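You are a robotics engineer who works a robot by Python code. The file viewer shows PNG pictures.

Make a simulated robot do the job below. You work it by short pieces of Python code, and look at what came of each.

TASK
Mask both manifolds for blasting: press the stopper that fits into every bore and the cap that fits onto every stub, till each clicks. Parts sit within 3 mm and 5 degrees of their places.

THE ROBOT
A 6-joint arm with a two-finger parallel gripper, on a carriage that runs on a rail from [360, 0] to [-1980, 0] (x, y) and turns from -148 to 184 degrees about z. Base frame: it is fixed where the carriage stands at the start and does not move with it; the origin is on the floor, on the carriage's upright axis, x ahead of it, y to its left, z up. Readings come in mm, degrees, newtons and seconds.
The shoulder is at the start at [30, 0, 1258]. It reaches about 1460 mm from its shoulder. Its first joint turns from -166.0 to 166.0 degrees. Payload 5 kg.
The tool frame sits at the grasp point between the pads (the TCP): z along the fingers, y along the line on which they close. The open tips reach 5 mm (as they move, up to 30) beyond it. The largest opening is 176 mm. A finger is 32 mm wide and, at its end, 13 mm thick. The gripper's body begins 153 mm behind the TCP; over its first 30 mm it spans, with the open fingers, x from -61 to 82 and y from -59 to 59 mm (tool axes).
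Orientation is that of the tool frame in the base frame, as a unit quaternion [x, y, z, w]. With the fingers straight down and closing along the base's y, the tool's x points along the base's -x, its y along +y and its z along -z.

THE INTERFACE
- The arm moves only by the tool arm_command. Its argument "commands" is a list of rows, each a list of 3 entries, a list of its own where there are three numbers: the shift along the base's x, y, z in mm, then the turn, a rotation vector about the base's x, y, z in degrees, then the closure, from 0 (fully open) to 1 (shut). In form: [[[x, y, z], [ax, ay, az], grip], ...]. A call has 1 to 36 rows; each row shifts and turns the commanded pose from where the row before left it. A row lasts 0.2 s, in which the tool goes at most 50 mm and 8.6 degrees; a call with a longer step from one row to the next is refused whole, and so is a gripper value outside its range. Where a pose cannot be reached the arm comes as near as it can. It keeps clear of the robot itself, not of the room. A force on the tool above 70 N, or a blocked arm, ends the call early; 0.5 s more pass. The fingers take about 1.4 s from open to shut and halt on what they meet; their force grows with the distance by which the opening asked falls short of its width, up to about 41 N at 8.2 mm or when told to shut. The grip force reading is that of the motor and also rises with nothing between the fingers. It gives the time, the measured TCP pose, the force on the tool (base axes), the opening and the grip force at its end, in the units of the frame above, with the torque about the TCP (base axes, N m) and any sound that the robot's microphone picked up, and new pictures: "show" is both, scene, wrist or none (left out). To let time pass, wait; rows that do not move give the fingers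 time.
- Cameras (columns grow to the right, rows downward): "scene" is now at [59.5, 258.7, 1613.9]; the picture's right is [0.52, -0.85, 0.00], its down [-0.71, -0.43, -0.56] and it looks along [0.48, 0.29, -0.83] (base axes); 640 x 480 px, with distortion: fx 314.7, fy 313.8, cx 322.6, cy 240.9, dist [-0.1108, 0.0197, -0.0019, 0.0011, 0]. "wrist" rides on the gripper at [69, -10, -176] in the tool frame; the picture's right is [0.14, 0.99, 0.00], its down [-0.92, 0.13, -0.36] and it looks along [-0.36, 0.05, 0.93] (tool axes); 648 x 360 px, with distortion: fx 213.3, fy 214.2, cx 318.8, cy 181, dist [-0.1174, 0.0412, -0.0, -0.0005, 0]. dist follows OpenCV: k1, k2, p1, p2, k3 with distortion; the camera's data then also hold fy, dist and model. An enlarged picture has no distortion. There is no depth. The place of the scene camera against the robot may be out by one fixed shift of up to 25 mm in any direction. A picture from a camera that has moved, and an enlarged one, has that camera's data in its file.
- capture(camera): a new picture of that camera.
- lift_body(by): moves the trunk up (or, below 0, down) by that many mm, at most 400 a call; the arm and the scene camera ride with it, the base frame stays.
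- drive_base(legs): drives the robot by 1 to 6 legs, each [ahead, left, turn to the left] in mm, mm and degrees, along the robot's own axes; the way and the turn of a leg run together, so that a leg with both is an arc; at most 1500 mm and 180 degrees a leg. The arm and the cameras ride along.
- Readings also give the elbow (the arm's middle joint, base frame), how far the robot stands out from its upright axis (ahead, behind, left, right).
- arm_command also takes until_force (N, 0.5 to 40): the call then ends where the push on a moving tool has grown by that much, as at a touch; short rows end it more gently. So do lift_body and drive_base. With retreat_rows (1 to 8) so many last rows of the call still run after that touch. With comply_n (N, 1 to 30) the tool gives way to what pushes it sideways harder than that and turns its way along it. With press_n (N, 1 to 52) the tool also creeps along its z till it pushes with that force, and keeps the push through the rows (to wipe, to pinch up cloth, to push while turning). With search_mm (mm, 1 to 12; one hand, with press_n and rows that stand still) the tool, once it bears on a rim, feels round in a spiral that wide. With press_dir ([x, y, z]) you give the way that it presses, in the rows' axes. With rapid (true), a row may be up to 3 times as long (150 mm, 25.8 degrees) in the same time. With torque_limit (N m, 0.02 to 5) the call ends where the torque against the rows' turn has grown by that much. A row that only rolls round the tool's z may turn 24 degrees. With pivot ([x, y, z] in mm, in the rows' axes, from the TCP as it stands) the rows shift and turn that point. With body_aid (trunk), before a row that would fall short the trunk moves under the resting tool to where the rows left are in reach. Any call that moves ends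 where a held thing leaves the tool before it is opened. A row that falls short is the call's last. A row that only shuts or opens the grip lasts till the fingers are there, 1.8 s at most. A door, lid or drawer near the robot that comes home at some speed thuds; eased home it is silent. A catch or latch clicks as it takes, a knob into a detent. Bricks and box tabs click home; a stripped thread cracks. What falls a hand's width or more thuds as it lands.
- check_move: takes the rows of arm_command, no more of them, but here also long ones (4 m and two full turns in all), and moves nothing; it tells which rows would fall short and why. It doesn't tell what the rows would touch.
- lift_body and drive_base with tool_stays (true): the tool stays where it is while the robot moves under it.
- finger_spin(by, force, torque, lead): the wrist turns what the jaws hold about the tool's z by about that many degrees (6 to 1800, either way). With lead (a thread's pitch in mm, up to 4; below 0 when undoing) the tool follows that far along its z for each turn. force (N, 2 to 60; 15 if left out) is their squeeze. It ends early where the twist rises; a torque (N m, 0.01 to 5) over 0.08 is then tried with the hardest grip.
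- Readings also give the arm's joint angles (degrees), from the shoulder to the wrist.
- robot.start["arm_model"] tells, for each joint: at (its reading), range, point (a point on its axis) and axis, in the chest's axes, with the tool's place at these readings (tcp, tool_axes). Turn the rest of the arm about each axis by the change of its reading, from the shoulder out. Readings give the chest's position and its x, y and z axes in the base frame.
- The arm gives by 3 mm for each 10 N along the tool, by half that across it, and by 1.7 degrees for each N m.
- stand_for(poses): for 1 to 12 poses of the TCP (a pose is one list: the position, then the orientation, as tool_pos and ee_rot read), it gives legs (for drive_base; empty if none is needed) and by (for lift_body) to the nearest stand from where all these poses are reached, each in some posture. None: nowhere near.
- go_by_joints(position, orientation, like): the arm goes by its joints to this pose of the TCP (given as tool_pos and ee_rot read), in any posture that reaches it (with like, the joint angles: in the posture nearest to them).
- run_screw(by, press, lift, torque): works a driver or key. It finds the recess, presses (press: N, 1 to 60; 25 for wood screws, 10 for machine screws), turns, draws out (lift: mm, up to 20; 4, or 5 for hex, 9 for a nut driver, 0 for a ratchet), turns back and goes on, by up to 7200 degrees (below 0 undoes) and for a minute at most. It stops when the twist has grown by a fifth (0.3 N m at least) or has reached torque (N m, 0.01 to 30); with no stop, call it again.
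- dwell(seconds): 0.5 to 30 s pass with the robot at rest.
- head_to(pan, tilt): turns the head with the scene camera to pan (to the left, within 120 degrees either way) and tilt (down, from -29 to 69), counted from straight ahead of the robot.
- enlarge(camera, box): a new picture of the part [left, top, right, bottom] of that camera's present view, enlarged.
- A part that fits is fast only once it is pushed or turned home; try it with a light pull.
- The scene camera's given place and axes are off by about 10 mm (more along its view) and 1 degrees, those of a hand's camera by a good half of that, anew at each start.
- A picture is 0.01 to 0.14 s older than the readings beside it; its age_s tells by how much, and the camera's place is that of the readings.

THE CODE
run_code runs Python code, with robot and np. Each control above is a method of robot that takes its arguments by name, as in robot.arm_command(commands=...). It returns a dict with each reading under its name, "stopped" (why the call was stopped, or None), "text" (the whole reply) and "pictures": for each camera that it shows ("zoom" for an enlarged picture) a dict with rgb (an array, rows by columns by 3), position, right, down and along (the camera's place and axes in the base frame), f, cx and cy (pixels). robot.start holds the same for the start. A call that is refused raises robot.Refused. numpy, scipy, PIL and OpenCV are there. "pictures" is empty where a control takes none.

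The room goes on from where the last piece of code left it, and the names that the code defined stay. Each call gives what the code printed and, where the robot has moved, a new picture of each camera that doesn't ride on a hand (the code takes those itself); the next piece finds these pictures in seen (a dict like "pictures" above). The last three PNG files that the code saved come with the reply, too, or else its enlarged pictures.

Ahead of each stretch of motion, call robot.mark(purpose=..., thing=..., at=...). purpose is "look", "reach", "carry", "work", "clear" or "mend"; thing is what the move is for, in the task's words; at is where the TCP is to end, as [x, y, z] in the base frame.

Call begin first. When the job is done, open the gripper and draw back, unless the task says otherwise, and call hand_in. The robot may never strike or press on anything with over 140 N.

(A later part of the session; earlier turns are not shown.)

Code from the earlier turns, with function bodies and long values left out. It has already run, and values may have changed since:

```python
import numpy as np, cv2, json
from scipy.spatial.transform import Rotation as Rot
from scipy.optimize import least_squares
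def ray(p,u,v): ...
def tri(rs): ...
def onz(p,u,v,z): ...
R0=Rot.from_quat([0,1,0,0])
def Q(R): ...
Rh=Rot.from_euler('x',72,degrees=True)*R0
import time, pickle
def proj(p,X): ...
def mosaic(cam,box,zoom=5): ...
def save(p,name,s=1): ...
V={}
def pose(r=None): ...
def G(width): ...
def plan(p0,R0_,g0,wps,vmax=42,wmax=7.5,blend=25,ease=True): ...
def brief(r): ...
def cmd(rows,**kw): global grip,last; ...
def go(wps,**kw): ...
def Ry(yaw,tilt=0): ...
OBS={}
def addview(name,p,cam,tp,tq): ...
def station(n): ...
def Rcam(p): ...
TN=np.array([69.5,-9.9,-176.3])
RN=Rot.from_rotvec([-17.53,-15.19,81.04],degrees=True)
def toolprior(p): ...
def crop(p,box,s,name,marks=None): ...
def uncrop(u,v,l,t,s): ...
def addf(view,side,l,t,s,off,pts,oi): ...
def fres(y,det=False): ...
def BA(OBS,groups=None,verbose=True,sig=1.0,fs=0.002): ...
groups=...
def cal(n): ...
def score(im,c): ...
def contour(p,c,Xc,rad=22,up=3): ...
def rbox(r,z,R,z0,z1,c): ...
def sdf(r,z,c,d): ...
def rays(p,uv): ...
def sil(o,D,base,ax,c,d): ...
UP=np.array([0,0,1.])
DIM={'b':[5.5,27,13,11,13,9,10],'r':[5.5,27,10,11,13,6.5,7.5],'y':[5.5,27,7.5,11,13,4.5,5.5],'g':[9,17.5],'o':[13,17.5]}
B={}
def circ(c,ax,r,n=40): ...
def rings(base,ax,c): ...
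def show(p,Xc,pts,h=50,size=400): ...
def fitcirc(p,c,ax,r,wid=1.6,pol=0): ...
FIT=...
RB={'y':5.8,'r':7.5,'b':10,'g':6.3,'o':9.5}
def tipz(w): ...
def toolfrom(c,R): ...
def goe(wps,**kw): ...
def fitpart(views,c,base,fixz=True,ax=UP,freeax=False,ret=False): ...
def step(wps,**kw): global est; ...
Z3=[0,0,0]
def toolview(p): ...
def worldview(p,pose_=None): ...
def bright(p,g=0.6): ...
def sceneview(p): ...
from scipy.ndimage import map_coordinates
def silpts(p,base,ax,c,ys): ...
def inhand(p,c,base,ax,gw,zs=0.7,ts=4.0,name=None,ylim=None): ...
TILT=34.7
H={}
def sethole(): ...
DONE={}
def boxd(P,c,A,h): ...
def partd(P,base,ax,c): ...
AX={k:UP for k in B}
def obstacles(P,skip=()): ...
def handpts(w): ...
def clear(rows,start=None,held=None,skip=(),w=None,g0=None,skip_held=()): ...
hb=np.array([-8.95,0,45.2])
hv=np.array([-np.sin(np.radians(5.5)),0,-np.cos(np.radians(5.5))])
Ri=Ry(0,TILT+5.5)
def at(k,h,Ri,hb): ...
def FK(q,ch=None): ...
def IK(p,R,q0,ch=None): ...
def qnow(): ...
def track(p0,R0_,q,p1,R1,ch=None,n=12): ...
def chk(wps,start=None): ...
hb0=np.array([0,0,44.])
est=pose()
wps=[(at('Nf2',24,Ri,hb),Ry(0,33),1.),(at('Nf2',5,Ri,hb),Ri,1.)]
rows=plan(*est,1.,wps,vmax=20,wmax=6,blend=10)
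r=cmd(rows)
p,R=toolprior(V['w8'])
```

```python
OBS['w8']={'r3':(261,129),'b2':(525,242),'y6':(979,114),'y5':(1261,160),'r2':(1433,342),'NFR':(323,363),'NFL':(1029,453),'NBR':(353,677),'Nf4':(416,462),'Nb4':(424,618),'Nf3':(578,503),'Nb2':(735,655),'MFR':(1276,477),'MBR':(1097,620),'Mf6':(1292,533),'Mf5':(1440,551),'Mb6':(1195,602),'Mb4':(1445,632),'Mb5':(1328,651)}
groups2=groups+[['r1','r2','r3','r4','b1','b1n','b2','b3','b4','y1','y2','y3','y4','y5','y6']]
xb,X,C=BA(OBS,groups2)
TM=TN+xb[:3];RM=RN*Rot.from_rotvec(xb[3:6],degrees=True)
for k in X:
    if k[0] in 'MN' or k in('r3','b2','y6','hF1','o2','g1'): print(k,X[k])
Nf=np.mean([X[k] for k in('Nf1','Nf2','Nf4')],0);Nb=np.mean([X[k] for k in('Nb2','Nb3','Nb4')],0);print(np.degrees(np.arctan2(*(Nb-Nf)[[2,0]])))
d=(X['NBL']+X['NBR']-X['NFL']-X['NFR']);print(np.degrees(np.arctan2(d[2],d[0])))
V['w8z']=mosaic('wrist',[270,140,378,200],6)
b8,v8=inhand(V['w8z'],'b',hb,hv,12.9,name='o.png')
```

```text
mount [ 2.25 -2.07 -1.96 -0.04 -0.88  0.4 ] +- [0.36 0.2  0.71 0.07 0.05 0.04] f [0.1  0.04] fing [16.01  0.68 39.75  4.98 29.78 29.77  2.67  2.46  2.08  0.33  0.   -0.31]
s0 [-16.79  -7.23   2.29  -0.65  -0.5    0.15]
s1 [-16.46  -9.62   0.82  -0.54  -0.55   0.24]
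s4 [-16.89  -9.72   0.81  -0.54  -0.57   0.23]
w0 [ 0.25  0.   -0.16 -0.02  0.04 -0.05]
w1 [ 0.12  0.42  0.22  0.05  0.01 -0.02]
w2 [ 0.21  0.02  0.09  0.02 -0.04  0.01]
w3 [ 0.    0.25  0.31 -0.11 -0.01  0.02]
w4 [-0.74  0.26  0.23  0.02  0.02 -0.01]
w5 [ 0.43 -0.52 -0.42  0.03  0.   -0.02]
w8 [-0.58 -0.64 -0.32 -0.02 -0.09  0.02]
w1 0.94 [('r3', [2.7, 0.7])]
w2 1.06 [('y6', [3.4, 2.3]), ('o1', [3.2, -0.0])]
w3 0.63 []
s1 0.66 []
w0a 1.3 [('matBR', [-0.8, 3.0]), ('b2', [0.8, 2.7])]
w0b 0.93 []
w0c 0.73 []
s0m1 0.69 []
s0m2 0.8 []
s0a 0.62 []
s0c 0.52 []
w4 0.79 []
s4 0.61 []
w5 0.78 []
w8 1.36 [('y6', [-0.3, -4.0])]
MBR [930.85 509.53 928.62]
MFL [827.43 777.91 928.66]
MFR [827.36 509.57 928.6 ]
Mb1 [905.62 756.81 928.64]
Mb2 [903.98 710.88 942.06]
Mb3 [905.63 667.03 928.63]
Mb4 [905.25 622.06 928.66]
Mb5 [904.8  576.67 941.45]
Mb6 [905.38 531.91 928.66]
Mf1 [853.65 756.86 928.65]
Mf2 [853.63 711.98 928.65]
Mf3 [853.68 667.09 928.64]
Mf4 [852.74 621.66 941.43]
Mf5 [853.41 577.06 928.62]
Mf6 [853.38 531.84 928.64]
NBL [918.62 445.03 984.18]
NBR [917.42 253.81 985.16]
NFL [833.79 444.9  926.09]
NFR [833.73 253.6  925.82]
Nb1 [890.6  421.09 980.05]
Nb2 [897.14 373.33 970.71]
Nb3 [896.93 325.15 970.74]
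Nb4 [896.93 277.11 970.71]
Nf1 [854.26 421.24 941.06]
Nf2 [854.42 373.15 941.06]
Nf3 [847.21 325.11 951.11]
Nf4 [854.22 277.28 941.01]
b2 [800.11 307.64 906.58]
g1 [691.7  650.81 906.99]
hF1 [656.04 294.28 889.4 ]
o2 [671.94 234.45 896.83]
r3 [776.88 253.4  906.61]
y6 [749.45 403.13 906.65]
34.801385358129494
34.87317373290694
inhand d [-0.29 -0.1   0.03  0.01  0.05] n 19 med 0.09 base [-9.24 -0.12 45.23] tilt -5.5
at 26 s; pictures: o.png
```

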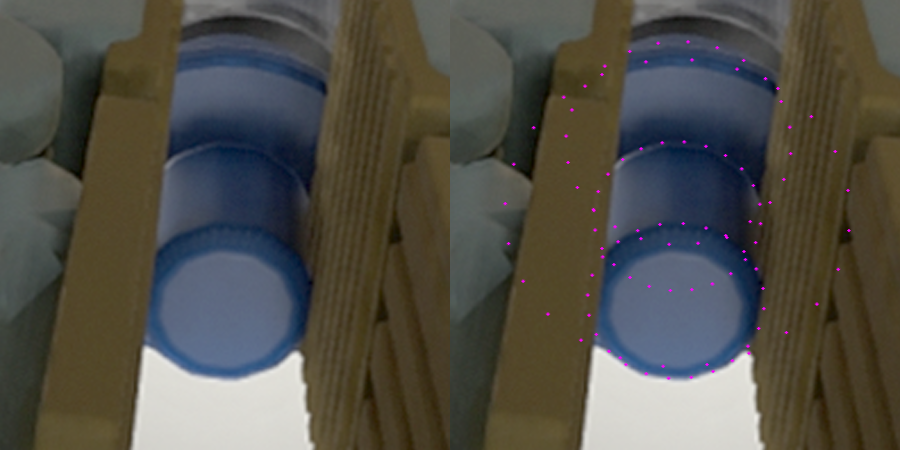

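```python
TILT=34.8
NN=np.array([-np.sin(np.radians(TILT)),0,np.cos(np.radians(TILT))]);NU=np.array([NN[2],0,-NN[0]])
ZT=X['hF1'][2]-10
def contour(p,c,Xc,rad=22,up=2):
    u,v=proj(p,Xc)[0];d=np.linalg.norm(Xc-p['position']);cs=((Xc-p['position'])@p['along'])/d
    h=int(rad*p['f']/d/cs**2)+3;l,t=int(u)-h,int(v)-h
    im=crop(p,[l,t,l+2*h,t+2*h],up,None)
    sc=cv2.GaussianBlur(score(im,c),(0,0),up*0.7)
    m=(sc>0).astype(np.uint8)
    cs_,_=cv2.findContours(m,cv2.RETR_EXTERNAL,cv2.CHAIN_APPROX_NONE)
    cs_=[k for k in cs_ if cv2.contourArea(k)>100]
    if not cs_: return np.zeros((0,2))
    k=max(cs_,key=lambda k:cv2.pointPolygonTest(k,(h*up*1.,h*up*1.),True))[:,0,:].astype(float)
    # snap to the strongest colour edge along the normal
    tg=np.roll(k,-5,0)-np.roll(k,5,0);tg/=np.maximum(np.linalg.norm(tg,axis=1,keepdims=True),1e-6);nr=np.stack([tg[:,1],-tg[:,0]],1)
    st=max(1,len(k)//140);k=k[::st];nr=nr[::st]
    ss=np.linspace(-2.5,2.5,21)*up;P=k[:,None]+nr[:,None]*ss[None,:,None]
    f=cv2.GaussianBlur(im.astype(np.float32),(0,0),up*0.6)
    I=np.stack([map_coordinates(f[...,j],[P[...,1],P[...,0]],order=1,mode='nearest') for j in range(3)],-1)
    g=np.linalg.norm(np.gradient(I,axis=1),axis=-1);w_=np.maximum(g-0.6*g.max(1,keepdims=True),0)+1e-9
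    k=k+nr*((w_*ss).sum(1)/w_.sum(1))[:,None]
    uv=(k+0.5)/up-0.5+[l,t]
    hh,ww=p['rgb'].shape[:2]
    return uv[(uv[:,0]>3)&(uv[:,1]>3)&(uv[:,0]<ww-4)&(uv[:,1]<hh-4)]
VS=['s1','w1','w2','w3','w4','w5','w8']
parts=[k for k in X if k[0] in 'brygo' and k[1:].isdigit() and k!='b1']
CON={}
for k in parts:
    for n in VS:
        if k in OBS[n]:
            p=cal(n);uv=contour(p,k[0],X[k]-[0,0,12]);uv=uv[::2];CON[k,n]=(p['position'],rays(p,uv),uv)
for c in 'brygo':
    ks=[k for k in parts if k[0]==c];nd=len(DIM[c]);d0=np.array(DIM[c],float)
    def f(y):
        return np.concatenate([sil(CON[k,n][0],CON[k,n][1],np.r_[y[nd+1+2*i:nd+3+2*i],y[nd]+(10 if k in('g1','g2') else 0)],UP,c,y[:nd]) for i,k in enumerate(ks) for n in VS if (k,n) in CON]+([[(y[4]-y[3]-2)*1,(y[6]-y[5]-0.7)*0.5]] if nd>2 else []))
    y0=np.r_[d0,ZT,np.array([X[k][:2] for k in ks]).ravel()]
    s=least_squares(f,y0,loss='cauchy',f_scale=0.3,bounds=(y0-1.5,y0+1.5))
    print(c,s.x[:nd+1],'med',np.median(np.abs(s.fun)).round(2));DIM[c+'fit']=s.x[:nd]
    for i,k in enumerate(ks): B[k]=np.r_[s.x[nd+1+2*i:nd+3+2*i],ZT+(10 if k in('g1','g2') else 0)];print('  ',k,B[k],B[k][:2]-X[k][:2])
```

```text
b [  6.41  28.31  13.34  12.65  14.25   8.66   8.8  879.09] med 0.11
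   b2 [800.22 307.89 879.4 ] [0.11 0.25]
   b3 [605.51 509.24 879.4 ] [0.26 0.33]
   b4 [600.63 391.34 879.4 ] [0.38 0.28]
r [  6.24  29.    12.4   12.9   12.99   6.16   6.4  878.46] med 0.03
   r1 [793.54 627.8  879.4 ] [0.28 0.56]
   r2 [793.05 531.63 879.4 ] [0.07 0.25]
   r3 [777.27 253.6  879.4 ] [0.38 0.2 ]
   r4 [609.61 274.35 879.4 ] [0.37 0.27]
y [  6.3   28.37  10.4   12.72  12.81   4.8    4.4  879.09] med 0.04
   y1 [799.07 780.96 879.4 ] [0.36 0.48]
   y2 [785.07 701.01 879.4 ] [0.46 0.75]
   y3 [606.66 716.82 879.4 ] [0.16 0.65]
   y4 [616.33 598.51 879.4 ] [0.2  0.22]
   y5 [751.08 461.38 879.4 ] [-0.3   0.22]
   y6 [749.07 403.35 879.4 ] [-0.37  0.22]
g [ 10.01  18.17 879.41] med 0.09
   g1 [692.09 651.24 889.4 ] [0.39 0.43]
   g2 [727.61 536.87 889.4 ] [-0.01 -0.04]
   g3 [592.34 339.38 879.4 ] [ 0.72 -0.13]
o [ 13.31  18.31 878.79] med 0.13
   o1 [756.75 770.23 879.4 ] [0.3  0.79]
   o2 [672.02 234.28 879.4 ] [ 0.08 -0.16]
at 26 s; pictures: none, as the robot has not moved
```

```python
ZT=879.2
DIM.update({'b':np.array([6.45,28.2,13.4,12.5,14.2,8.9,10.4]),'r':np.array([6.45,28.2,10.9,12.5,14.2,6.6,7.9]),'y':np.array([6.45,28.2,8.9,12.5,14.2,4.7,5.9]),'g':np.array([10.,18.2]),'o':np.array([13.3,18.2])})
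for k in parts:
    b0=np.r_[X[k][:2],ZT+(10 if k in('g1','g2') else 0)]
    B[k],_,e=fitpart([cal(n) for n in VS if k in OBS[n]],k[0],b0);print(k,B[k],round(e,2))
def rings(base,ax,c):
    d=DIM[c]
    L=[(d[0],0),(d[0],d[1]-0.5)] if c in 'go' else [(d[0],d[1]-0.7),(d[0],d[4]),(d[2],d[4]),(d[5],0.3)]
    return np.vstack([circ(base+ax*z,ax,r,24) for r,z in L])
ims=[show(bright(cal('w8')),B[k]+[0,0,14],rings(B[k],UP,k[0]),80,400) for k in('r3','b2','y5','r2')]
ims2=[show(bright(cal('w8')),B[k]+[0,0,14],None,80,400) for k in('r3','b2','y5','r2')]
save(np.vstack([np.hstack(ims),np.hstack(ims2)]),'parts.png')
def sethole():
    for k,c in FIT.items():
        ax=UP if k[0]=='M' else NN
        H[k]=X[k]-(ax*12.6 if c in 'go' else 0)
sethole()
est=toolfrom(*C['w8'][:2])
b8,v8=inhand(V['w8z'],'b',np.array([-9,0,44.]),hv,12.9,zs=0.4,ts=1.5)
def rel(k,est,hb,hv):
    ax=UP if k[0]=='M' else NN;u=np.array([1.,0,0]) if k[0]=='M' else NU
    d=est[0]+est[1].apply(hb)-H[k];v=est[1].apply(hv)
    return np.array([d@u,d[1],d@ax]),np.degrees([v@u,v[1]])
print(rel('Nf2',est,b8,v8))
q=bright(worldview(V['w8z'],est))
pts=np.vstack([rings(est[0]+est[1].apply(b8),est[1].apply(v8),'b'),circ(H['Nf2'],NN,10.6,90)])
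save(np.hstack([show(q,H['Nf2']+NN*18,None,100,600),show(q,H['Nf2']+NN*18,pts,100,600)]),'o.png')
```

```text
b2 [800.21 307.89 879.2 ] 0.13
b3 [605.53 509.23 879.19] 0.12
b4 [600.63 391.34 879.2 ] 0.13
g1 [692.08 651.12 889.58] 0.06
g2 [727.61 536.81 889.54] 0.07
g3 [592.16 339.46 878.51] 0.14
o1 [756.77 770.36 878.72] 0.11
o2 [671.96 234.3  879.2 ] 0.14
r1 [793.77 628.03 878.69] 0.11
r2 [793.36 531.71 878.8 ] 0.13
r3 [777.29 253.64 879.09] 0.1
r4 [609.35 274.34 879.2 ] 0.17
y1 [799.16 781.1  878.93] 0.14
y2 [785.23 701.11 878.94] 0.15
y3 [606.65 716.92 878.92] 0.11
y4 [616.46 598.36 879.2 ] 0.12
y5 [751.34 461.17 879.2 ] 0.1
y6 [749.31 403.18 879.2 ] 0.1
inhand d [ 0.56 -0.12 -0.01  0.05  0.2 ] n 34 med 0.07 base [-8.42 -0.19 43.99] tilt -5.5
(array([-2.12, -0.87,  5.06]), array([0.02, 0.25]))
at 26 s; pictures: parts.png, o.png
```

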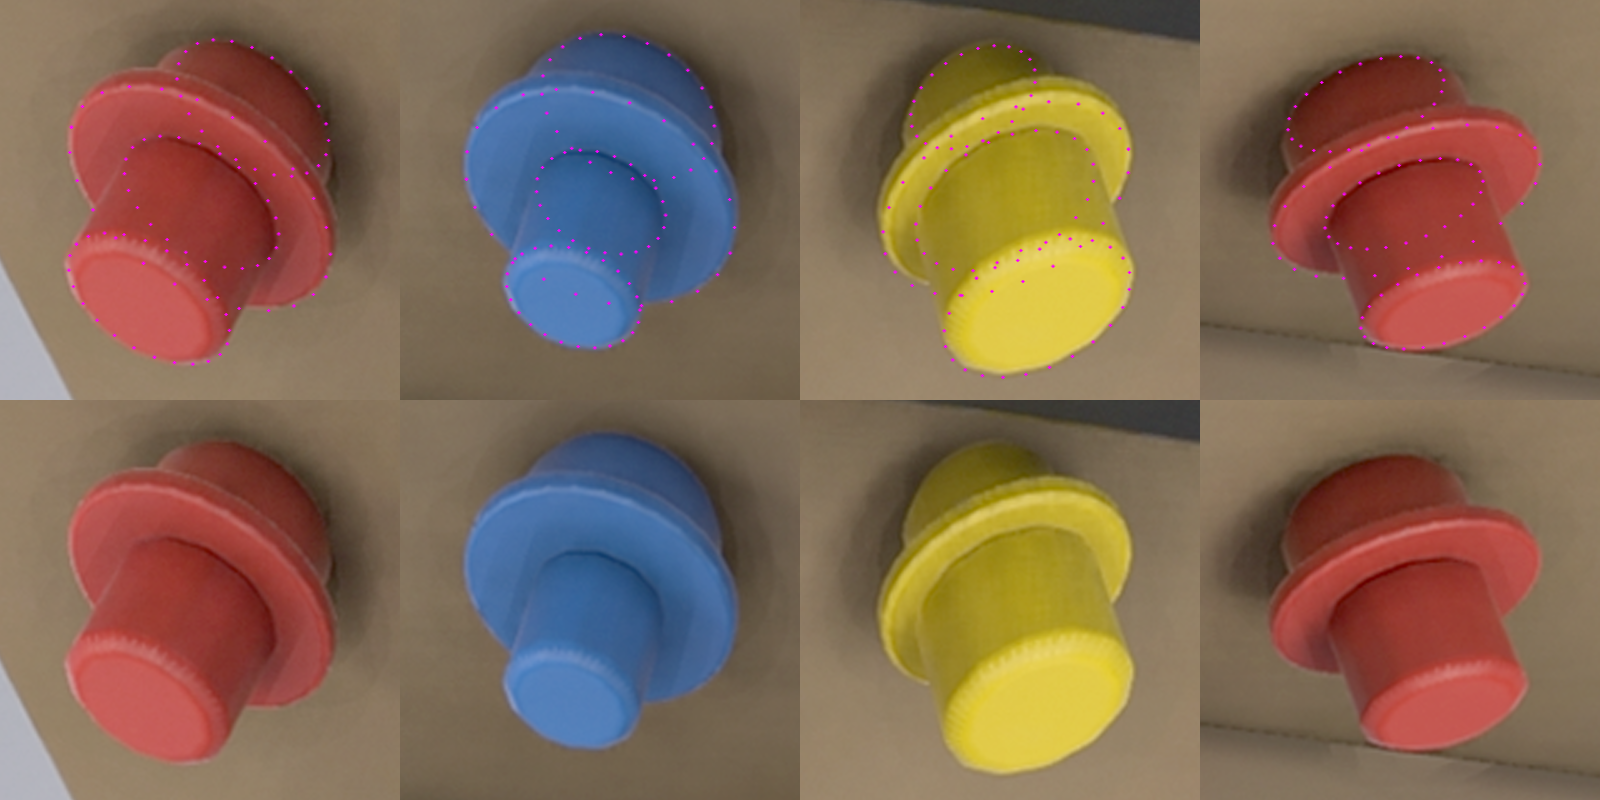

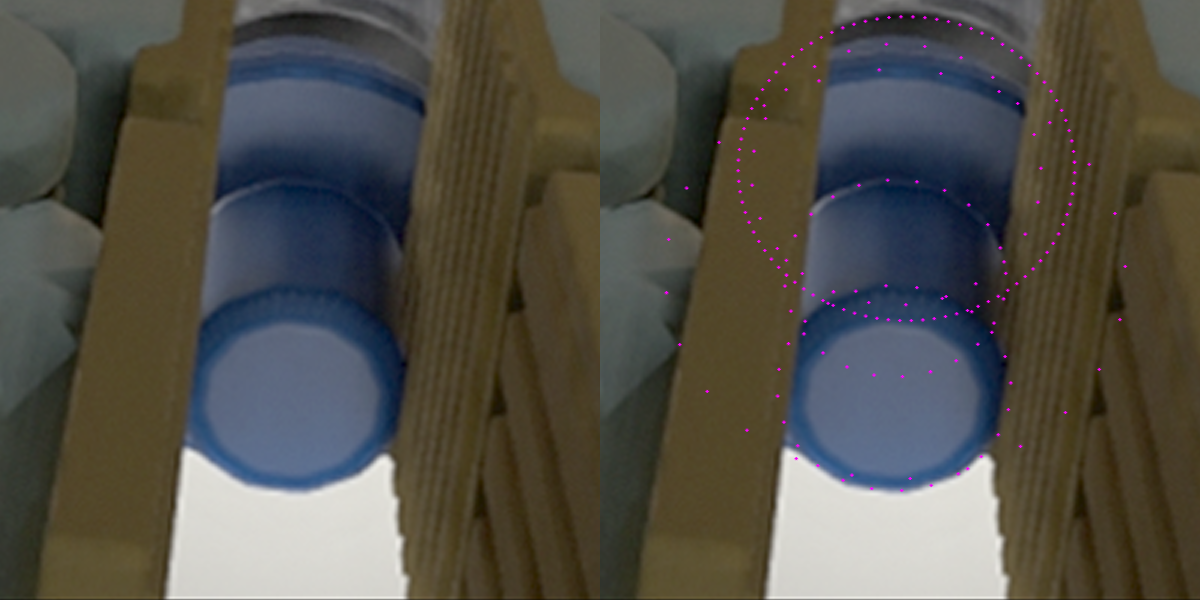

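```python
def L(v): return [float(x) for x in v]
o,a=rel('Nf2',est,b8,v8)
robot.mark(purpose='work',thing='blue stopper',at=L(at('Nf2',-12.5,Ri,b8)))
rows=[[L(-o[0]*NU-[0,o[1],0]-NN*2),Z3,1.]]+[[L(-NN*2.5),Z3,1.]]*7
r=cmd(rows,until_force=6);print(r['text'])
print(rel('Nf2',pose(),b8,v8))
```

```text
t 28.7 pos [825.9, 374.8, 960.2] rot [0.002, 0.94, -0.002, 0.342] F [-0.6, -0.7, -0.7] T [-0.13, 0.12, -0.1] w 12.9 gf 39.1 stop stopped in row 8: the force on the tool changed by as much as was asked; the commanded pose now lies on the row's line, as far along as the tool got {"joints allow a turn about the tool's z of": [10.0, -330.0], 'heard': 'snap', 'stopped in row 8': "the force on the tool changed by as much as was asked; the commanded pose now lies on the row's line, as far along as the tool got"}
time: 28.7
tool_pos: [825.9, 374.8, 960.2]
ee_rot: [0.002, 0.94, -0.002, 0.342]
wrist_force: [-0.6, -0.7, -0.7]
torque: [-0.13, 0.12, -0.1]
grip_width: 12.9
gripper_force: 39.1
joint angles: [0.4, 28.4, 0.0, 137.5, -119.1, 31.3, 160.3]
elbow: [498.9, 263.9, 1659.5]
joints allow a turn about the tool's z of: [10.0, -330.0]
trunk travel left (down, up): [-77.0, 273.0]
robot x, y, heading: [227.3, 1.3, 44.7]
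stands out: [721.0, 1826.0, 1816.0, 349.0]
chest position: [229.7, -0.5, 1110.7]
chest axes: [[0.7094, 0.7049, 0.0], [-0.7049, 0.7094, -0.0002], [-0.0001, 0.0001, 1.0]]
head pan, tilt: [-21.0, 39.1]
heard: snap
stopped in row 8: the force on the tool changed by as much as was asked; the commanded pose now lies on the row's line, as far along as the tool got
(array([ -0.13,   1.21, -11.06]), array([0.36, 0.48]))
at 29 s; pictures: scene
```

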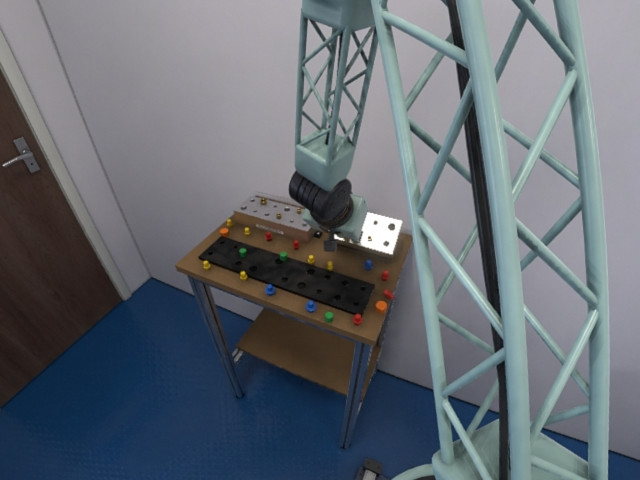

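```python
V['w9']=mosaic('wrist',[200,100,480,240],4)
def locate(p,pose0=None,keys=None,verbose=True,name=None):
    """refine the tool pose from rims of open bores / mat holes and outlines of standing parts"""
    tp,R=pose0 or toolprior(p);q=worldview(p,(tp,R));hh,ww=p['rgb'].shape[:2]
    return q
p,R=toolprior(V['w9']);print(rel('Nf2',(p,R),b8,v8))
q=bright(worldview(V['w9']),0.8)
pts=np.vstack([circ(H[k],NN,RB[FIT[k]]+0.5,30) for k in H if k[0]=='N' and FIT[k] in 'bry']+[rings(H['Nf2']-NN*12.5,NN,'b')])
hh,ww=q['rgb'].shape[:2]
crop(q,[0,0,ww,hh],1.3,'o.png',proj(q,pts))
V['w9z']=mosaic('wrist',[270,140,378,200],6)
b9,v9=inhand(V['w9z'],'b',b8,v8,12.9,zs=0.4,ts=1.5,name='o2.png')
```

```text
(array([ -0.11,   0.91, -11.22]), array([0.44, 0.6 ]))
inhand d [ 0.23  0.15  0.1  -7.39 -0.  ] n 47 med 0.5 base [-10.77  -0.04  44.17] tilt 1.8
at 29 s; pictures: o.png, o2.png
```

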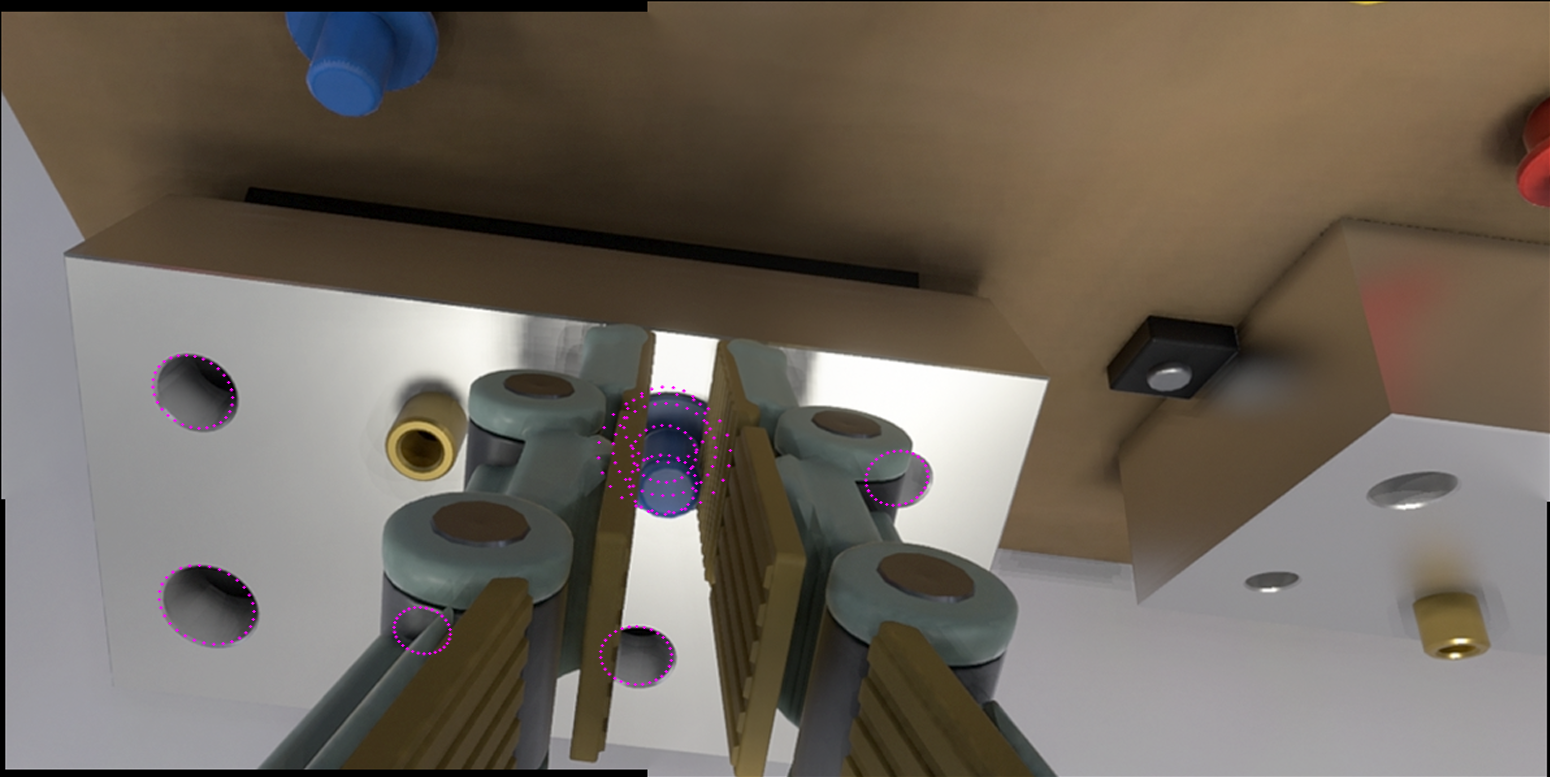

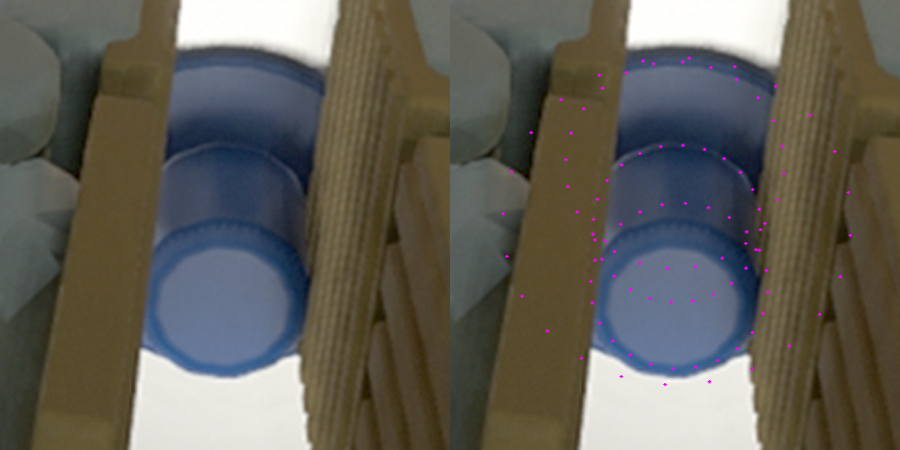

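```python
r=cmd([[L(NN*0.7),Z3,1.],[L(NN*0.7),Z3,1.],[Z3,Z3,1.],[Z3,Z3,1.]])
print('pull',np.array(r['mean force'])@NN, rel('Nf2',pose(),b8,v8))
```

```text
t 29.5 pos [825.8, 374.5, 960.2] rot [0.001, 0.939, 0.003, 0.344] F [0.4, -1.4, -5.1] T [-0.09, 0.21, -0.12] w 12.9 gf 38.7 stop None {'mean force': [0.69, -2.4, -6.28], "joints allow a turn about the tool's z of": [10.0, -330.0]}
pull -5.55060939506192 (array([ -0.02,   1.34, -10.95]), array([ 0.11, -0.11]))
at 30 s; pictures: scene
```

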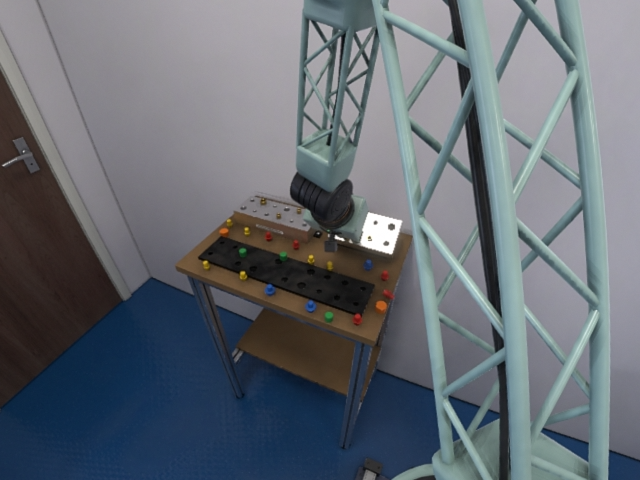

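```python
DONE['Nf2']='b1';B['b1']=H['Nf2']-NN*12.5;AX['b1']=NN
def axof(k): return UP if k[0]=='M' else NN
def handmask(p,w,held=False):
    q=toolview(p);m=np.zeros(p['rgb'].shape[:2],np.uint8);tz=tipz(w)
    def hull(P):
        uv=proj(q,np.array(P,float));cv2.fillConvexPoly(m,cv2.convexHull(np.clip(uv,-5000,5000).astype(np.int32)),1)
    for s in(-1,1):
        def bx(y0,y1,z,hx): return [[xx,s*yy,z] for xx in(-hx,hx) for yy in(y0,y1)]
        def kn(y,z,r): return [[xx,s*(y+r*np.cos(t)),z+r*np.sin(t)] for xx in(-19,19) for t in np.linspace(0,6.28,12)]
        hull(bx(w/2-0.7,w/2+14.5,tz+1,17)+bx(w/2-0.3,w/2+17,tz-42,17))
        hull(kn(w/2+18,tz-44.5,12.5)+kn(w/2+19.3,tz-95,13.5))
        hull(bx(w/2-0.3,w/2+10,tz-42,17)+bx(w/2+1.5,w/2+10,tz-100,17))
        hull(bx(w/2+5,w/2+32,tz-95,18)+bx(28,62,-140,18))
    m[(p['rgb'].sum(-1)==0)]=1
    return cv2.dilate(m,np.ones((7,7),np.uint8))>0
MATR={'hF1':7.5,'hF2':9.5,'hF3':7.5,'hF4':12,'hF5':9.5,'hF7':12,'hF8':9.5,'hF10':7.5,'hB1':7.5,'hB2':9.5,'hB3':9.5,'hB4':12,'hB9':7.5,'hB10':7.5}
CIR={}
for k in list(FIT)+list(MATR):
    if k in FIT and FIT[k] in 'go': continue
    ax=NN if k[0]=='N' else UP;r0=MATR[k] if k in MATR else RB[FIT[k]]+0.5
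    CIR[k]=(X[k],ax,r0)
for k in MATR:
    rr=[fitcirc(cal(n),X[k],UP,MATR[k],wid=2)[1] for n in('w2','w3') if k in OBS[n]];CIR[k]=(X[k],UP,float(np.mean(rr)))
print({k:round(CIR[k][2],1) for k in MATR})
def locate(p,skip=(),name=None,verbose=True,prior=None):
    tp0,R0_=prior or toolprior(p);mask=handmask(p,p['gw']);hh,ww=mask.shape
    def ok(uv):
        i=(uv[:,0]>6)&(uv[:,1]>6)&(uv[:,0]<ww-7)&(uv[:,1]<hh-7);u=np.clip(uv.astype(int),0,[ww-1,hh-1]);return i&~mask[u[:,1],u[:,0]]
    def un(y): return tp0+y[:3],Rot.from_rotvec(y[3:],degrees=True)*R0_
    g=cv2.GaussianBlur(p['rgb'].astype(np.float32).mean(-1),(0,0),0.8)
    y=np.zeros(6);q=worldview(p,un(y));PS=[]
    for k in B:
        if k in skip or k=='rL': continue
        c=B[k]+AX[k]*14
        if (c-q['position'])@q['along']<60 or not ok(proj(q,c))[0]: continue
        uv=contour(q,k[0],c)
        if len(uv)==0: continue
        uv=uv[ok(uv)];e=sil(q['position'],rays(q,uv),B[k],AX[k],k[0],DIM[k[0]]) if len(uv) else []
        if len(uv)<15: continue
        if k in DONE.values():   # seated: only the knob's or cap's top is a sure outline
            D=rays(q,uv);t=((B[k]+AX[k]*DIM[k[0]][1]-q['position'])@AX[k])/(D@AX[k]);rr=np.linalg.norm(q['position']+D*t[:,None]-B[k]-AX[k]*DIM[k[0]][1],axis=1)
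            uv=uv[(rr<DIM[k[0]][0]+2)&(np.abs(e)<2)]
        else: uv=uv[np.abs(e)<2]
        if len(uv)>=12: PS.append((k,uv[::max(1,len(uv)//24)]))
    for it,wid in enumerate((1.8,1.0)):
        q=worldview(p,un(y));CS=[]
        for k,(c,ax,r0) in CIR.items():
            if k in DONE or k in skip or (c-q['position'])@q['along']<60: continue
            vd=(q['position']-c)/np.linalg.norm(q['position']-c)
            if vd@ax<0.45: continue
            U=circ(np.zeros(3),ax,1,32);U=U[ok(proj(q,c+U*(r0+wid)))&ok(proj(q,c+U*(r0-wid)))]
            if len(U)<14: continue
            rs=np.linspace(r0-wid,r0+wid,31);uv=proj(q,(c+U[:,None]*rs[None,:,None]).reshape(-1,3))
            I=map_coordinates(g,[uv[:,1],uv[:,0]],order=1).reshape(len(U),31);D=np.abs(np.gradient(I,axis=1))
            j=D.argmax(1);good=(j>0)&(j<30)&(D.max(1)>0.25)
            if good.sum()>=10: CS.append((k,proj(q,c+U[good]*rs[j[good]][:,None])))
        def f(y,det=False):
            q=worldview(p,un(y));o={}
            for k,uv in CS:
                c,ax,r0=CIR[k];D=rays(q,uv);t=((c-q['position'])@ax)/(D@ax);e=np.linalg.norm(q['position']+D*t[:,None]-c,axis=1)-r0
                o[k]=(e-0.7*np.mean(e)*(len(e)>24))/0.3/np.sqrt(len(e)/5)
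            for k,uv in PS: o[k]=sil(q['position'],rays(q,uv),B[k],AX[k],k[0],DIM[k[0]])/0.25/np.sqrt(len(uv)/5)
            if det: return o
            return np.concatenate(list(o.values())+[y[:3]/0.5,y[3:]/0.08])
        s=least_squares(lambda z:f(z-1),y+1,loss='soft_l1',f_scale=0.7,diff_step=1e-3);y=s.x-1
    if verbose: print('locate',y,{k:round(float(np.sqrt((v**2).sum()/5)),1) for k,v in f(y,True).items()})
    if name:
        im=dict(bright(p,0.8));im['rgb']=im['rgb'].copy();im['rgb'][mask]=(im['rgb'][mask]*0.8).astype(np.uint8)
        crop(im,[0,0,ww,hh],1,name,np.vstack([uv for _,uv in CS+PS]) if CS+PS else None)
    return un(y)
t0=time.time()
e8=locate(V['w8'],skip=('b1',));print(e8[0]-toolfrom(*C['w8'][:2])[0],rel('Nf2',e8,b8,v8))
e9=locate(V['w9'],skip=('b1',),name='o.png');print(rel('Nf2',e9,b8,v8))
e5=locate(V['w5'],skip=('b1',),name='o2.png');print(e5[0]-toolfrom(*C['w5'][:2])[0],time.time()-t0)
```

```text
{'hF1': 7.5, 'hF2': 9.5, 'hF3': 7.6, 'hF4': 12.0, 'hF5': 9.5, 'hF7': 11.5, 'hF8': 8.9, 'hF10': 6.9, 'hB1': 7.6, 'hB2': 9.6, 'hB3': 9.5, 'hB4': 12.0, 'hB9': 6.9, 'hB10': 6.9}
locate [-0.12 -0.6  -0.25 -0.01 -0.03 -0.04] {'Nf4': 1.1, 'Nb2': 1.5, 'Nb4': 1.1, 'b2': 1.0, 'r2': 1.1, 'r3': 1.0, 'y5': 0.9, 'y6': 1.1}
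[0.46 0.04 0.07] (array([-1.74, -0.85,  4.85]), array([0.07, 0.27]))
locate [-0.15 -0.82 -0.08 -0.03  0.    0.01] {'Nf4': 1.1, 'Nb2': 1.5, 'Nb4': 1.0, 'b2': 0.6}
(array([ -0.29,   0.08, -11.21]), array([0.44, 0.62]))
locate [ 0.47 -0.49 -0.45  0.06 -0.   -0.03] {'Mf5': 1.1, 'Mf6': 0.4, 'Nf4': 0.7, 'hB2': 0.7, 'hB3': 0.5, 'hB4': 0.8, 'b2': 0.8, 'r2': 1.2, 'r3': 0.6, 'y5': 0.6, 'y6': 0.5, 'g2': 0.4}
[ 0.04  0.03 -0.02] 5.3733460903167725
at 30 s; pictures: o.png, o2.png
```

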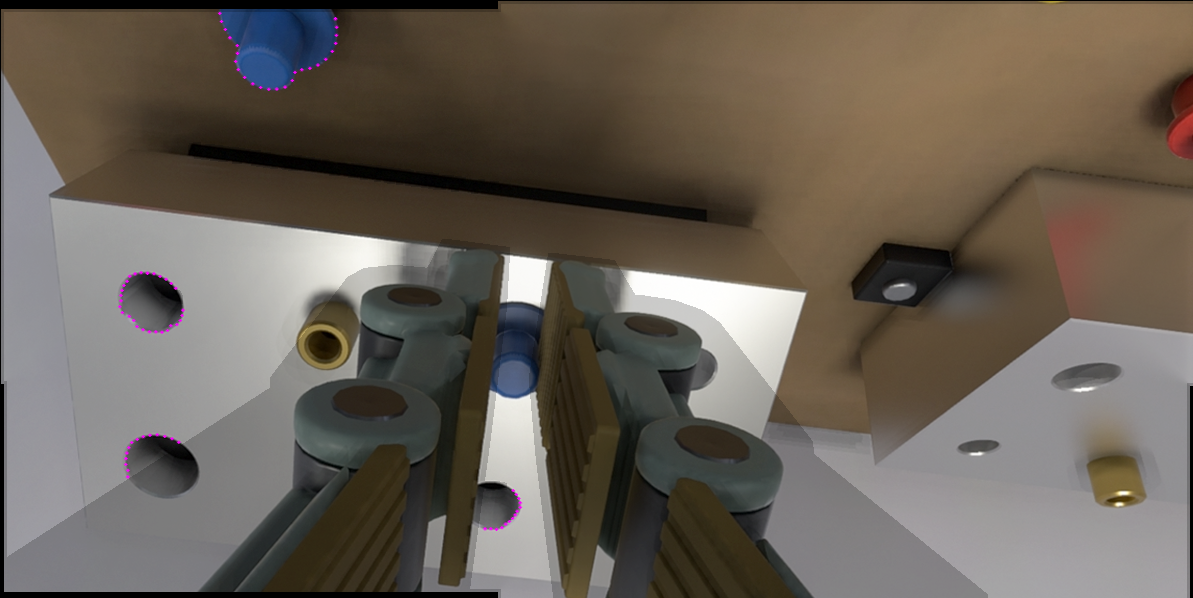

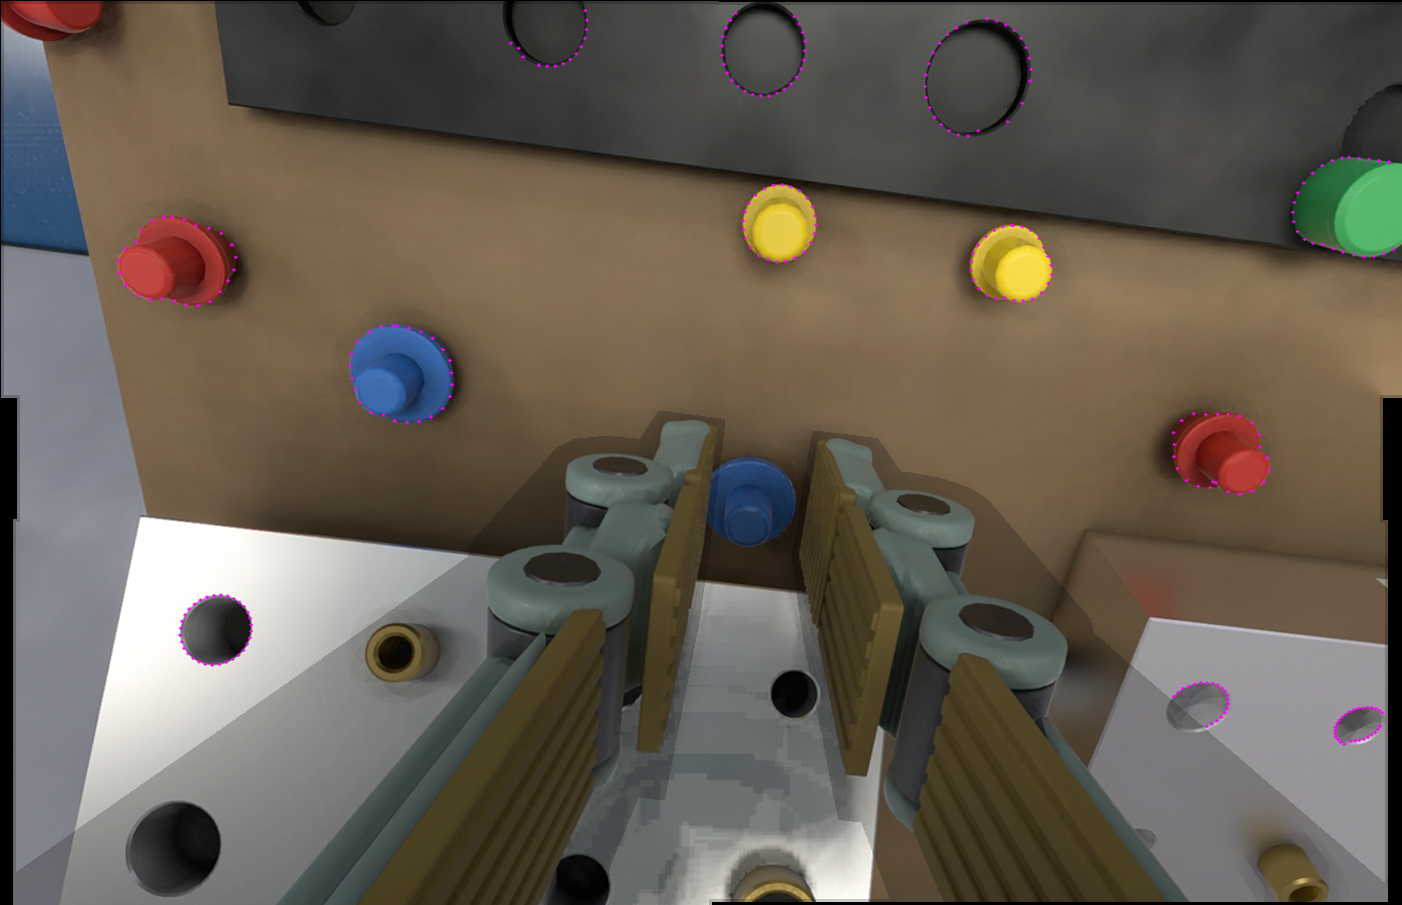

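```python
def handmask(p,w,held=False):
    q=toolview(p);m=np.zeros(p['rgb'].shape[:2],np.uint8);tz=tipz(w)
    def hull(P):
        uv=proj(q,np.array(P,float));cv2.fillConvexPoly(m,cv2.convexHull(np.clip(uv,-5000,5000).astype(np.int32)),1)
    for s in(-1,1):
        def bx(y0,y1,z,hx): return [[xx,s*yy,z] for xx in(-hx,hx) for yy in(y0,y1)]
        def kn(y,z,r): return [[xx,s*(y+r*np.cos(t)),z+r*np.sin(t)] for xx in(-18,18) for t in np.linspace(0,6.28,12)]
        hull(bx(w/2-0.3,w/2+13.5,tz+0.5,16.5)+bx(w/2,w/2+14,tz-42,16.5))
        hull(kn(w/2+17.5,tz-44.5,11.5));hull(kn(w/2+19,tz-95,12))
        hull(bx(w/2,w/2+20,tz-42,16.3)+bx(w/2+2,w/2+20,tz-100,16.3))
        hull(bx(w/2+6,w/2+25,tz-100,16)+bx(w/2*0.4+21,w/2*0.4+40,-140,16))
    m[(p['rgb'].sum(-1)==0)]=1
    return cv2.dilate(m,np.ones((7,7),np.uint8))>0
for k,r_ in {'hF7':12,'hF8':9.5,'hF10':7.5,'hB9':7.5,'hB10':7.5}.items(): CIR[k]=(X[k],UP,r_)
OPEN={'b':24,'r':24,'y':24,'g':31,'o':37}
WID={'b':13,'r':13,'y':13,'g':20,'o':26.5}
TIPH={'b':15.4,'r':15.4,'y':15.4,'g':4.5,'o':4.5}   # height of the open tips over the part's base
def grasp_pose(k,R=None):
    R=R or R0;c=k[0];return B[k]+UP*(TIPH[c]+tipz(OPEN[c]+1)),R
def hover_pose(k,R=None):
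    R=R or R0;c=k[0];return B[k]+UP*(DIM[c][1]+9+tipz(OPEN[c]+1)),R
def run(rows,**kw):
    ck=robot.check_move(commands=rows[:36])['text']
    assert ck.startswith('every'),ck
    for i in range(0,len(rows),36): r=cmd(rows[i:i+36],**kw)
    return r
def leave_rows(hk,k,Rk=None,via=None,vmax=36):
    """open, draw back along the bore's axis and fly to the hover over part k"""
    c=FIT[hk];ax=axof(hk);p,R=est;g0=G(OPEN[c]-(2 if c in 'bry' else 3));g1=G(OPEN[k[0]]);ph,Rh_=hover_pose(k,Rk)
    up=p+ax*30
    top=np.r_[ph[:2],max(ph[2]+28,up[2]-15)] if hk[0]=='N' or ph[0]>760 else ph+[0,0,30]
    wps=[(up,R,g0)]+(via or [])+[(top,Rh_,g1),(ph,Rh_,g1)]
    return [[Z3,Z3,g0]],plan(p,R,g0,wps,vmax=vmax,wmax=7.5,blend=14)
def look_pick(k,Rk=None,box=(190,60,450,230)):
    global est
    p=mosaic('wrist',list(box),4);V['p'+k]=p
    est=locate(p,skip=(k,));q=worldview(p,est)
    b,_,e=fitpart([q],k[0],B[k]);print('part',k,'moved',b-B[k],'fit',round(e,2),'hand off',est[0]-hover_pose(k,Rk)[0],(est[1]*(Rk or R0).inv()).as_rotvec(degrees=True))
    hh,ww=p['rgb'].shape[:2];crop(bright(q,0.8),[0,0,ww,hh],0.8,'pick.png',proj(q,rings(b,UP,k[0])))
    return b,e
est=e9
r0_,rows=leave_rows('Nf2','b2')
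print(len(rows),clear(rows,g0=r0_[0][2]))
```

```text
9 [(('hand', 'b1'), (4.9, 0)), (('hand', 'M2'), (8.1, 0)), (('hand', 'b2'), (11.3, 8)), (('hand', 'stubNf3'), (15.2, 4)), (('hand', 'r3'), (25.9, 8)), (('hand', 'table'), (37.2, 8))]
at 30 s; pictures: none, as the robot has not moved
```

```python
def leave(hk,k,Rk=None,via=None):
    global est
    r0_,rows=leave_rows(hk,k,Rk,via)
    cl=clear(rows,g0=r0_[0][2]);print(len(rows),cl[:4])
    assert all(v[0]>3 for kk,v in cl if v[1]>0),cl
    ck=robot.check_move(commands=r0_+rows)['text'];assert ck.startswith('every'),ck
    nm={'b':'blue stopper','r':'red stopper','y':'yellow stopper','g':'green cap','o':'orange cap'}
    robot.mark(purpose='clear',thing=nm[FIT[hk]],at=L(est[0]+axof(hk)*30))
    cmd(r0_)
    robot.mark(purpose='reach',thing=nm[k[0]],at=L(grasp_pose(k,Rk)[0]))
    cmd(rows)
NM={'b':'blue stopper','r':'red stopper','y':'yellow stopper','g':'green cap','o':'orange cap'}
leave('Nf2','b2')
bb,e=look_pick('b2',box=(150,40,470,260))
print(fitpart([worldview(V['pb2'],est)],'b',B['b1'],fixz=False,ax=NN)[0]-B['b1'])
```

```text
9 [(('hand', 'b1'), (4.9, 0)), (('hand', 'M2'), (8.1, 0)), (('hand', 'b2'), (11.3, 8)), (('hand', 'stubNf3'), (15.2, 4))]
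t 30.7 pos [825.8, 374.6, 960.2] rot [0.001, 0.938, 0.004, 0.345] F [0.2, -0.7, 0.0] T [0.0, -0.02, 0.01] w 21.8 gf 0.0 stop None {'mean force': [-0.16, -0.38, -0.27], "joints allow a turn about the tool's z of": [10.0, -330.0]}
t 33.9 pos [798.4, 308.8, 946.4] rot [0.001, 1.0, 0.005, 0.001] F [0.6, -0.8, -0.2] T [0.0, 0.0, 0.03] w 23.3 gf 0.1 stop None {"joints allow a turn about the tool's z of": [140.0, -200.0]}
locate [ 0.93 -0.33  0.3  -0.02 -0.01 -0.02] {'Nf1': 1.4, 'hF3': 1.0, 'hB1': 0.4, 'hB2': 0.6, 'hB3': 1.0, 'hB4': 1.3, 'r3': 0.5, 'y5': 0.8, 'y6': 0.8}
part b2 moved [ 0.   -0.01 -0.  ] fit 0.1 hand off [-0.12  0.9   0.71] [ 0.5  -0.11 -0.14]
[0. 0. 0.]
at 34 s; pictures: scene, pick.png
```

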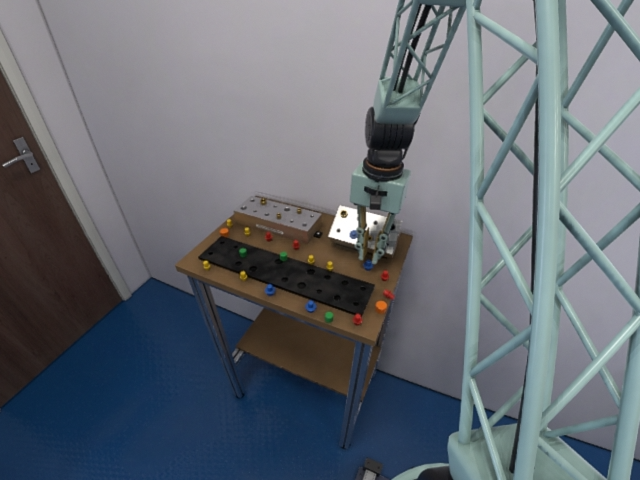

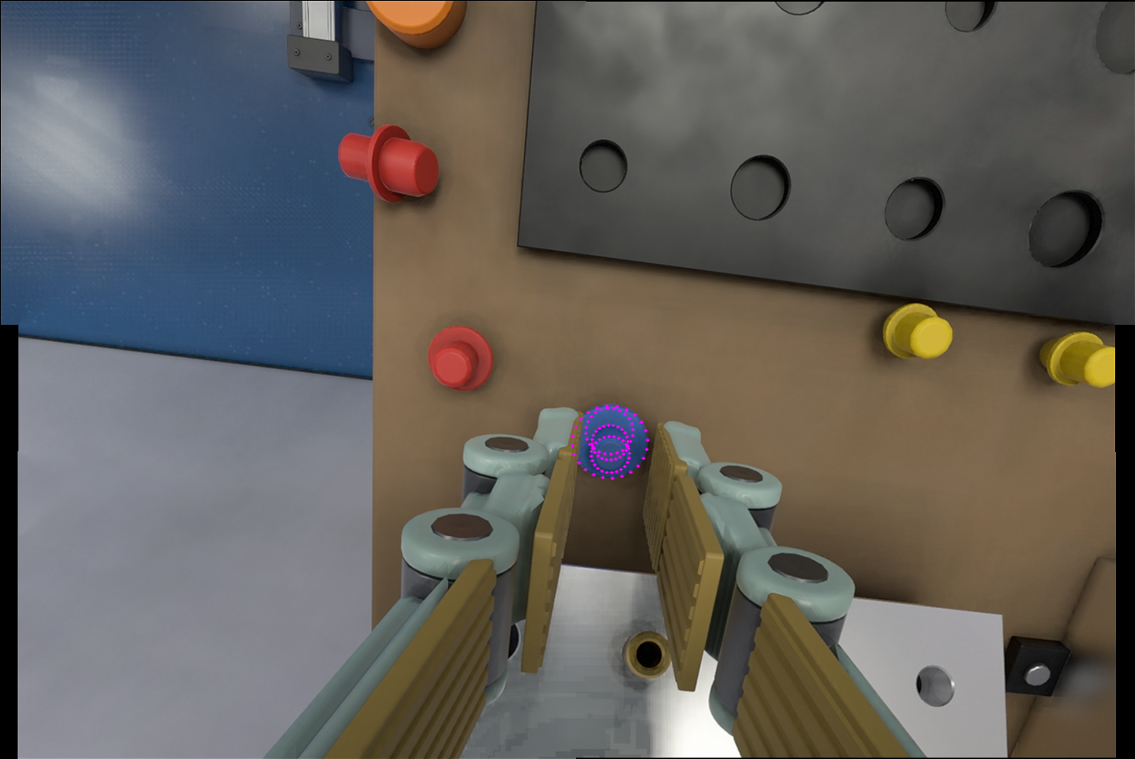

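```python
def pick(k,Rk=None,gain=1.0):
    global est,hb,hv
    c=k[0];pg,Rg=grasp_pose(k,Rk);ph,_=hover_pose(k,Rk)
    d=(pg-ph)-gain*(est[0]-ph);dr=gain*(Rg*est[1].inv()).as_rotvec(degrees=True)
    g=G(OPEN[c]);robot.mark(purpose='reach',thing=NM[c],at=L(pg))
    dz=d[2]
    rows=[[L([d[0],d[1],dz*0.35]),L(dr),g],[L([0,0,dz*0.4]),Z3,g],[L([0,0,dz*0.18]),Z3,g],[L([0,0,dz*0.07]),Z3,g],[Z3,Z3,G(WID[c]-3)],[Z3,Z3,1.]]
    r=run(rows)
    p=mosaic('wrist',[190,60,450,230],4);V['g'+k]=p
    est=locate(p,skip=(k,));print('hand off',est[0]-pg,(est[1]*Rg.inv()).as_rotvec(degrees=True))
    b0=est[1].inv().apply(B[k]-est[0]);v0=est[1].inv().apply(UP);print('expected',b0)
    b0[1]=0
    hb,hv=inhand(mosaic('wrist',[270,135,378,195],6),c,b0,v0,r['grip_width'],zs=0.4,ts=2,name='held.png')
    return r
r=pick('b2')
```

```text
t 36.2 pos [800.3, 308.3, 923.0] rot [-0.003, 1.0, 0.0, 0.004] F [0.9, -0.4, 0.2] T [-0.01, 0.01, 0.0] w 12.6 gf 38.7 stop None {'mean force': [0.03, 0.02, 0.04], "joints allow a turn about the tool's z of": [140.0, -200.0]}
locate [-0.38 -0.44  0.2   0.    0.01 -0.02] {'hB1': 0.4, 'hB2': 0.9, 'hB3': 1.0, 'r3': 0.4, 'y6': 0.8}
hand off [ 0.65 -0.05 -0.61] [ 0.04 -0.3   0.35]
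expected [ 0.87  0.02 44.39]
inhand d [-0.02 -0.03 -0.01 -0.1   0.01] n 37 med 0.04 base [ 0.82 -0.03 44.38] tilt -0.2
at 36 s; pictures: scene, held.png
```

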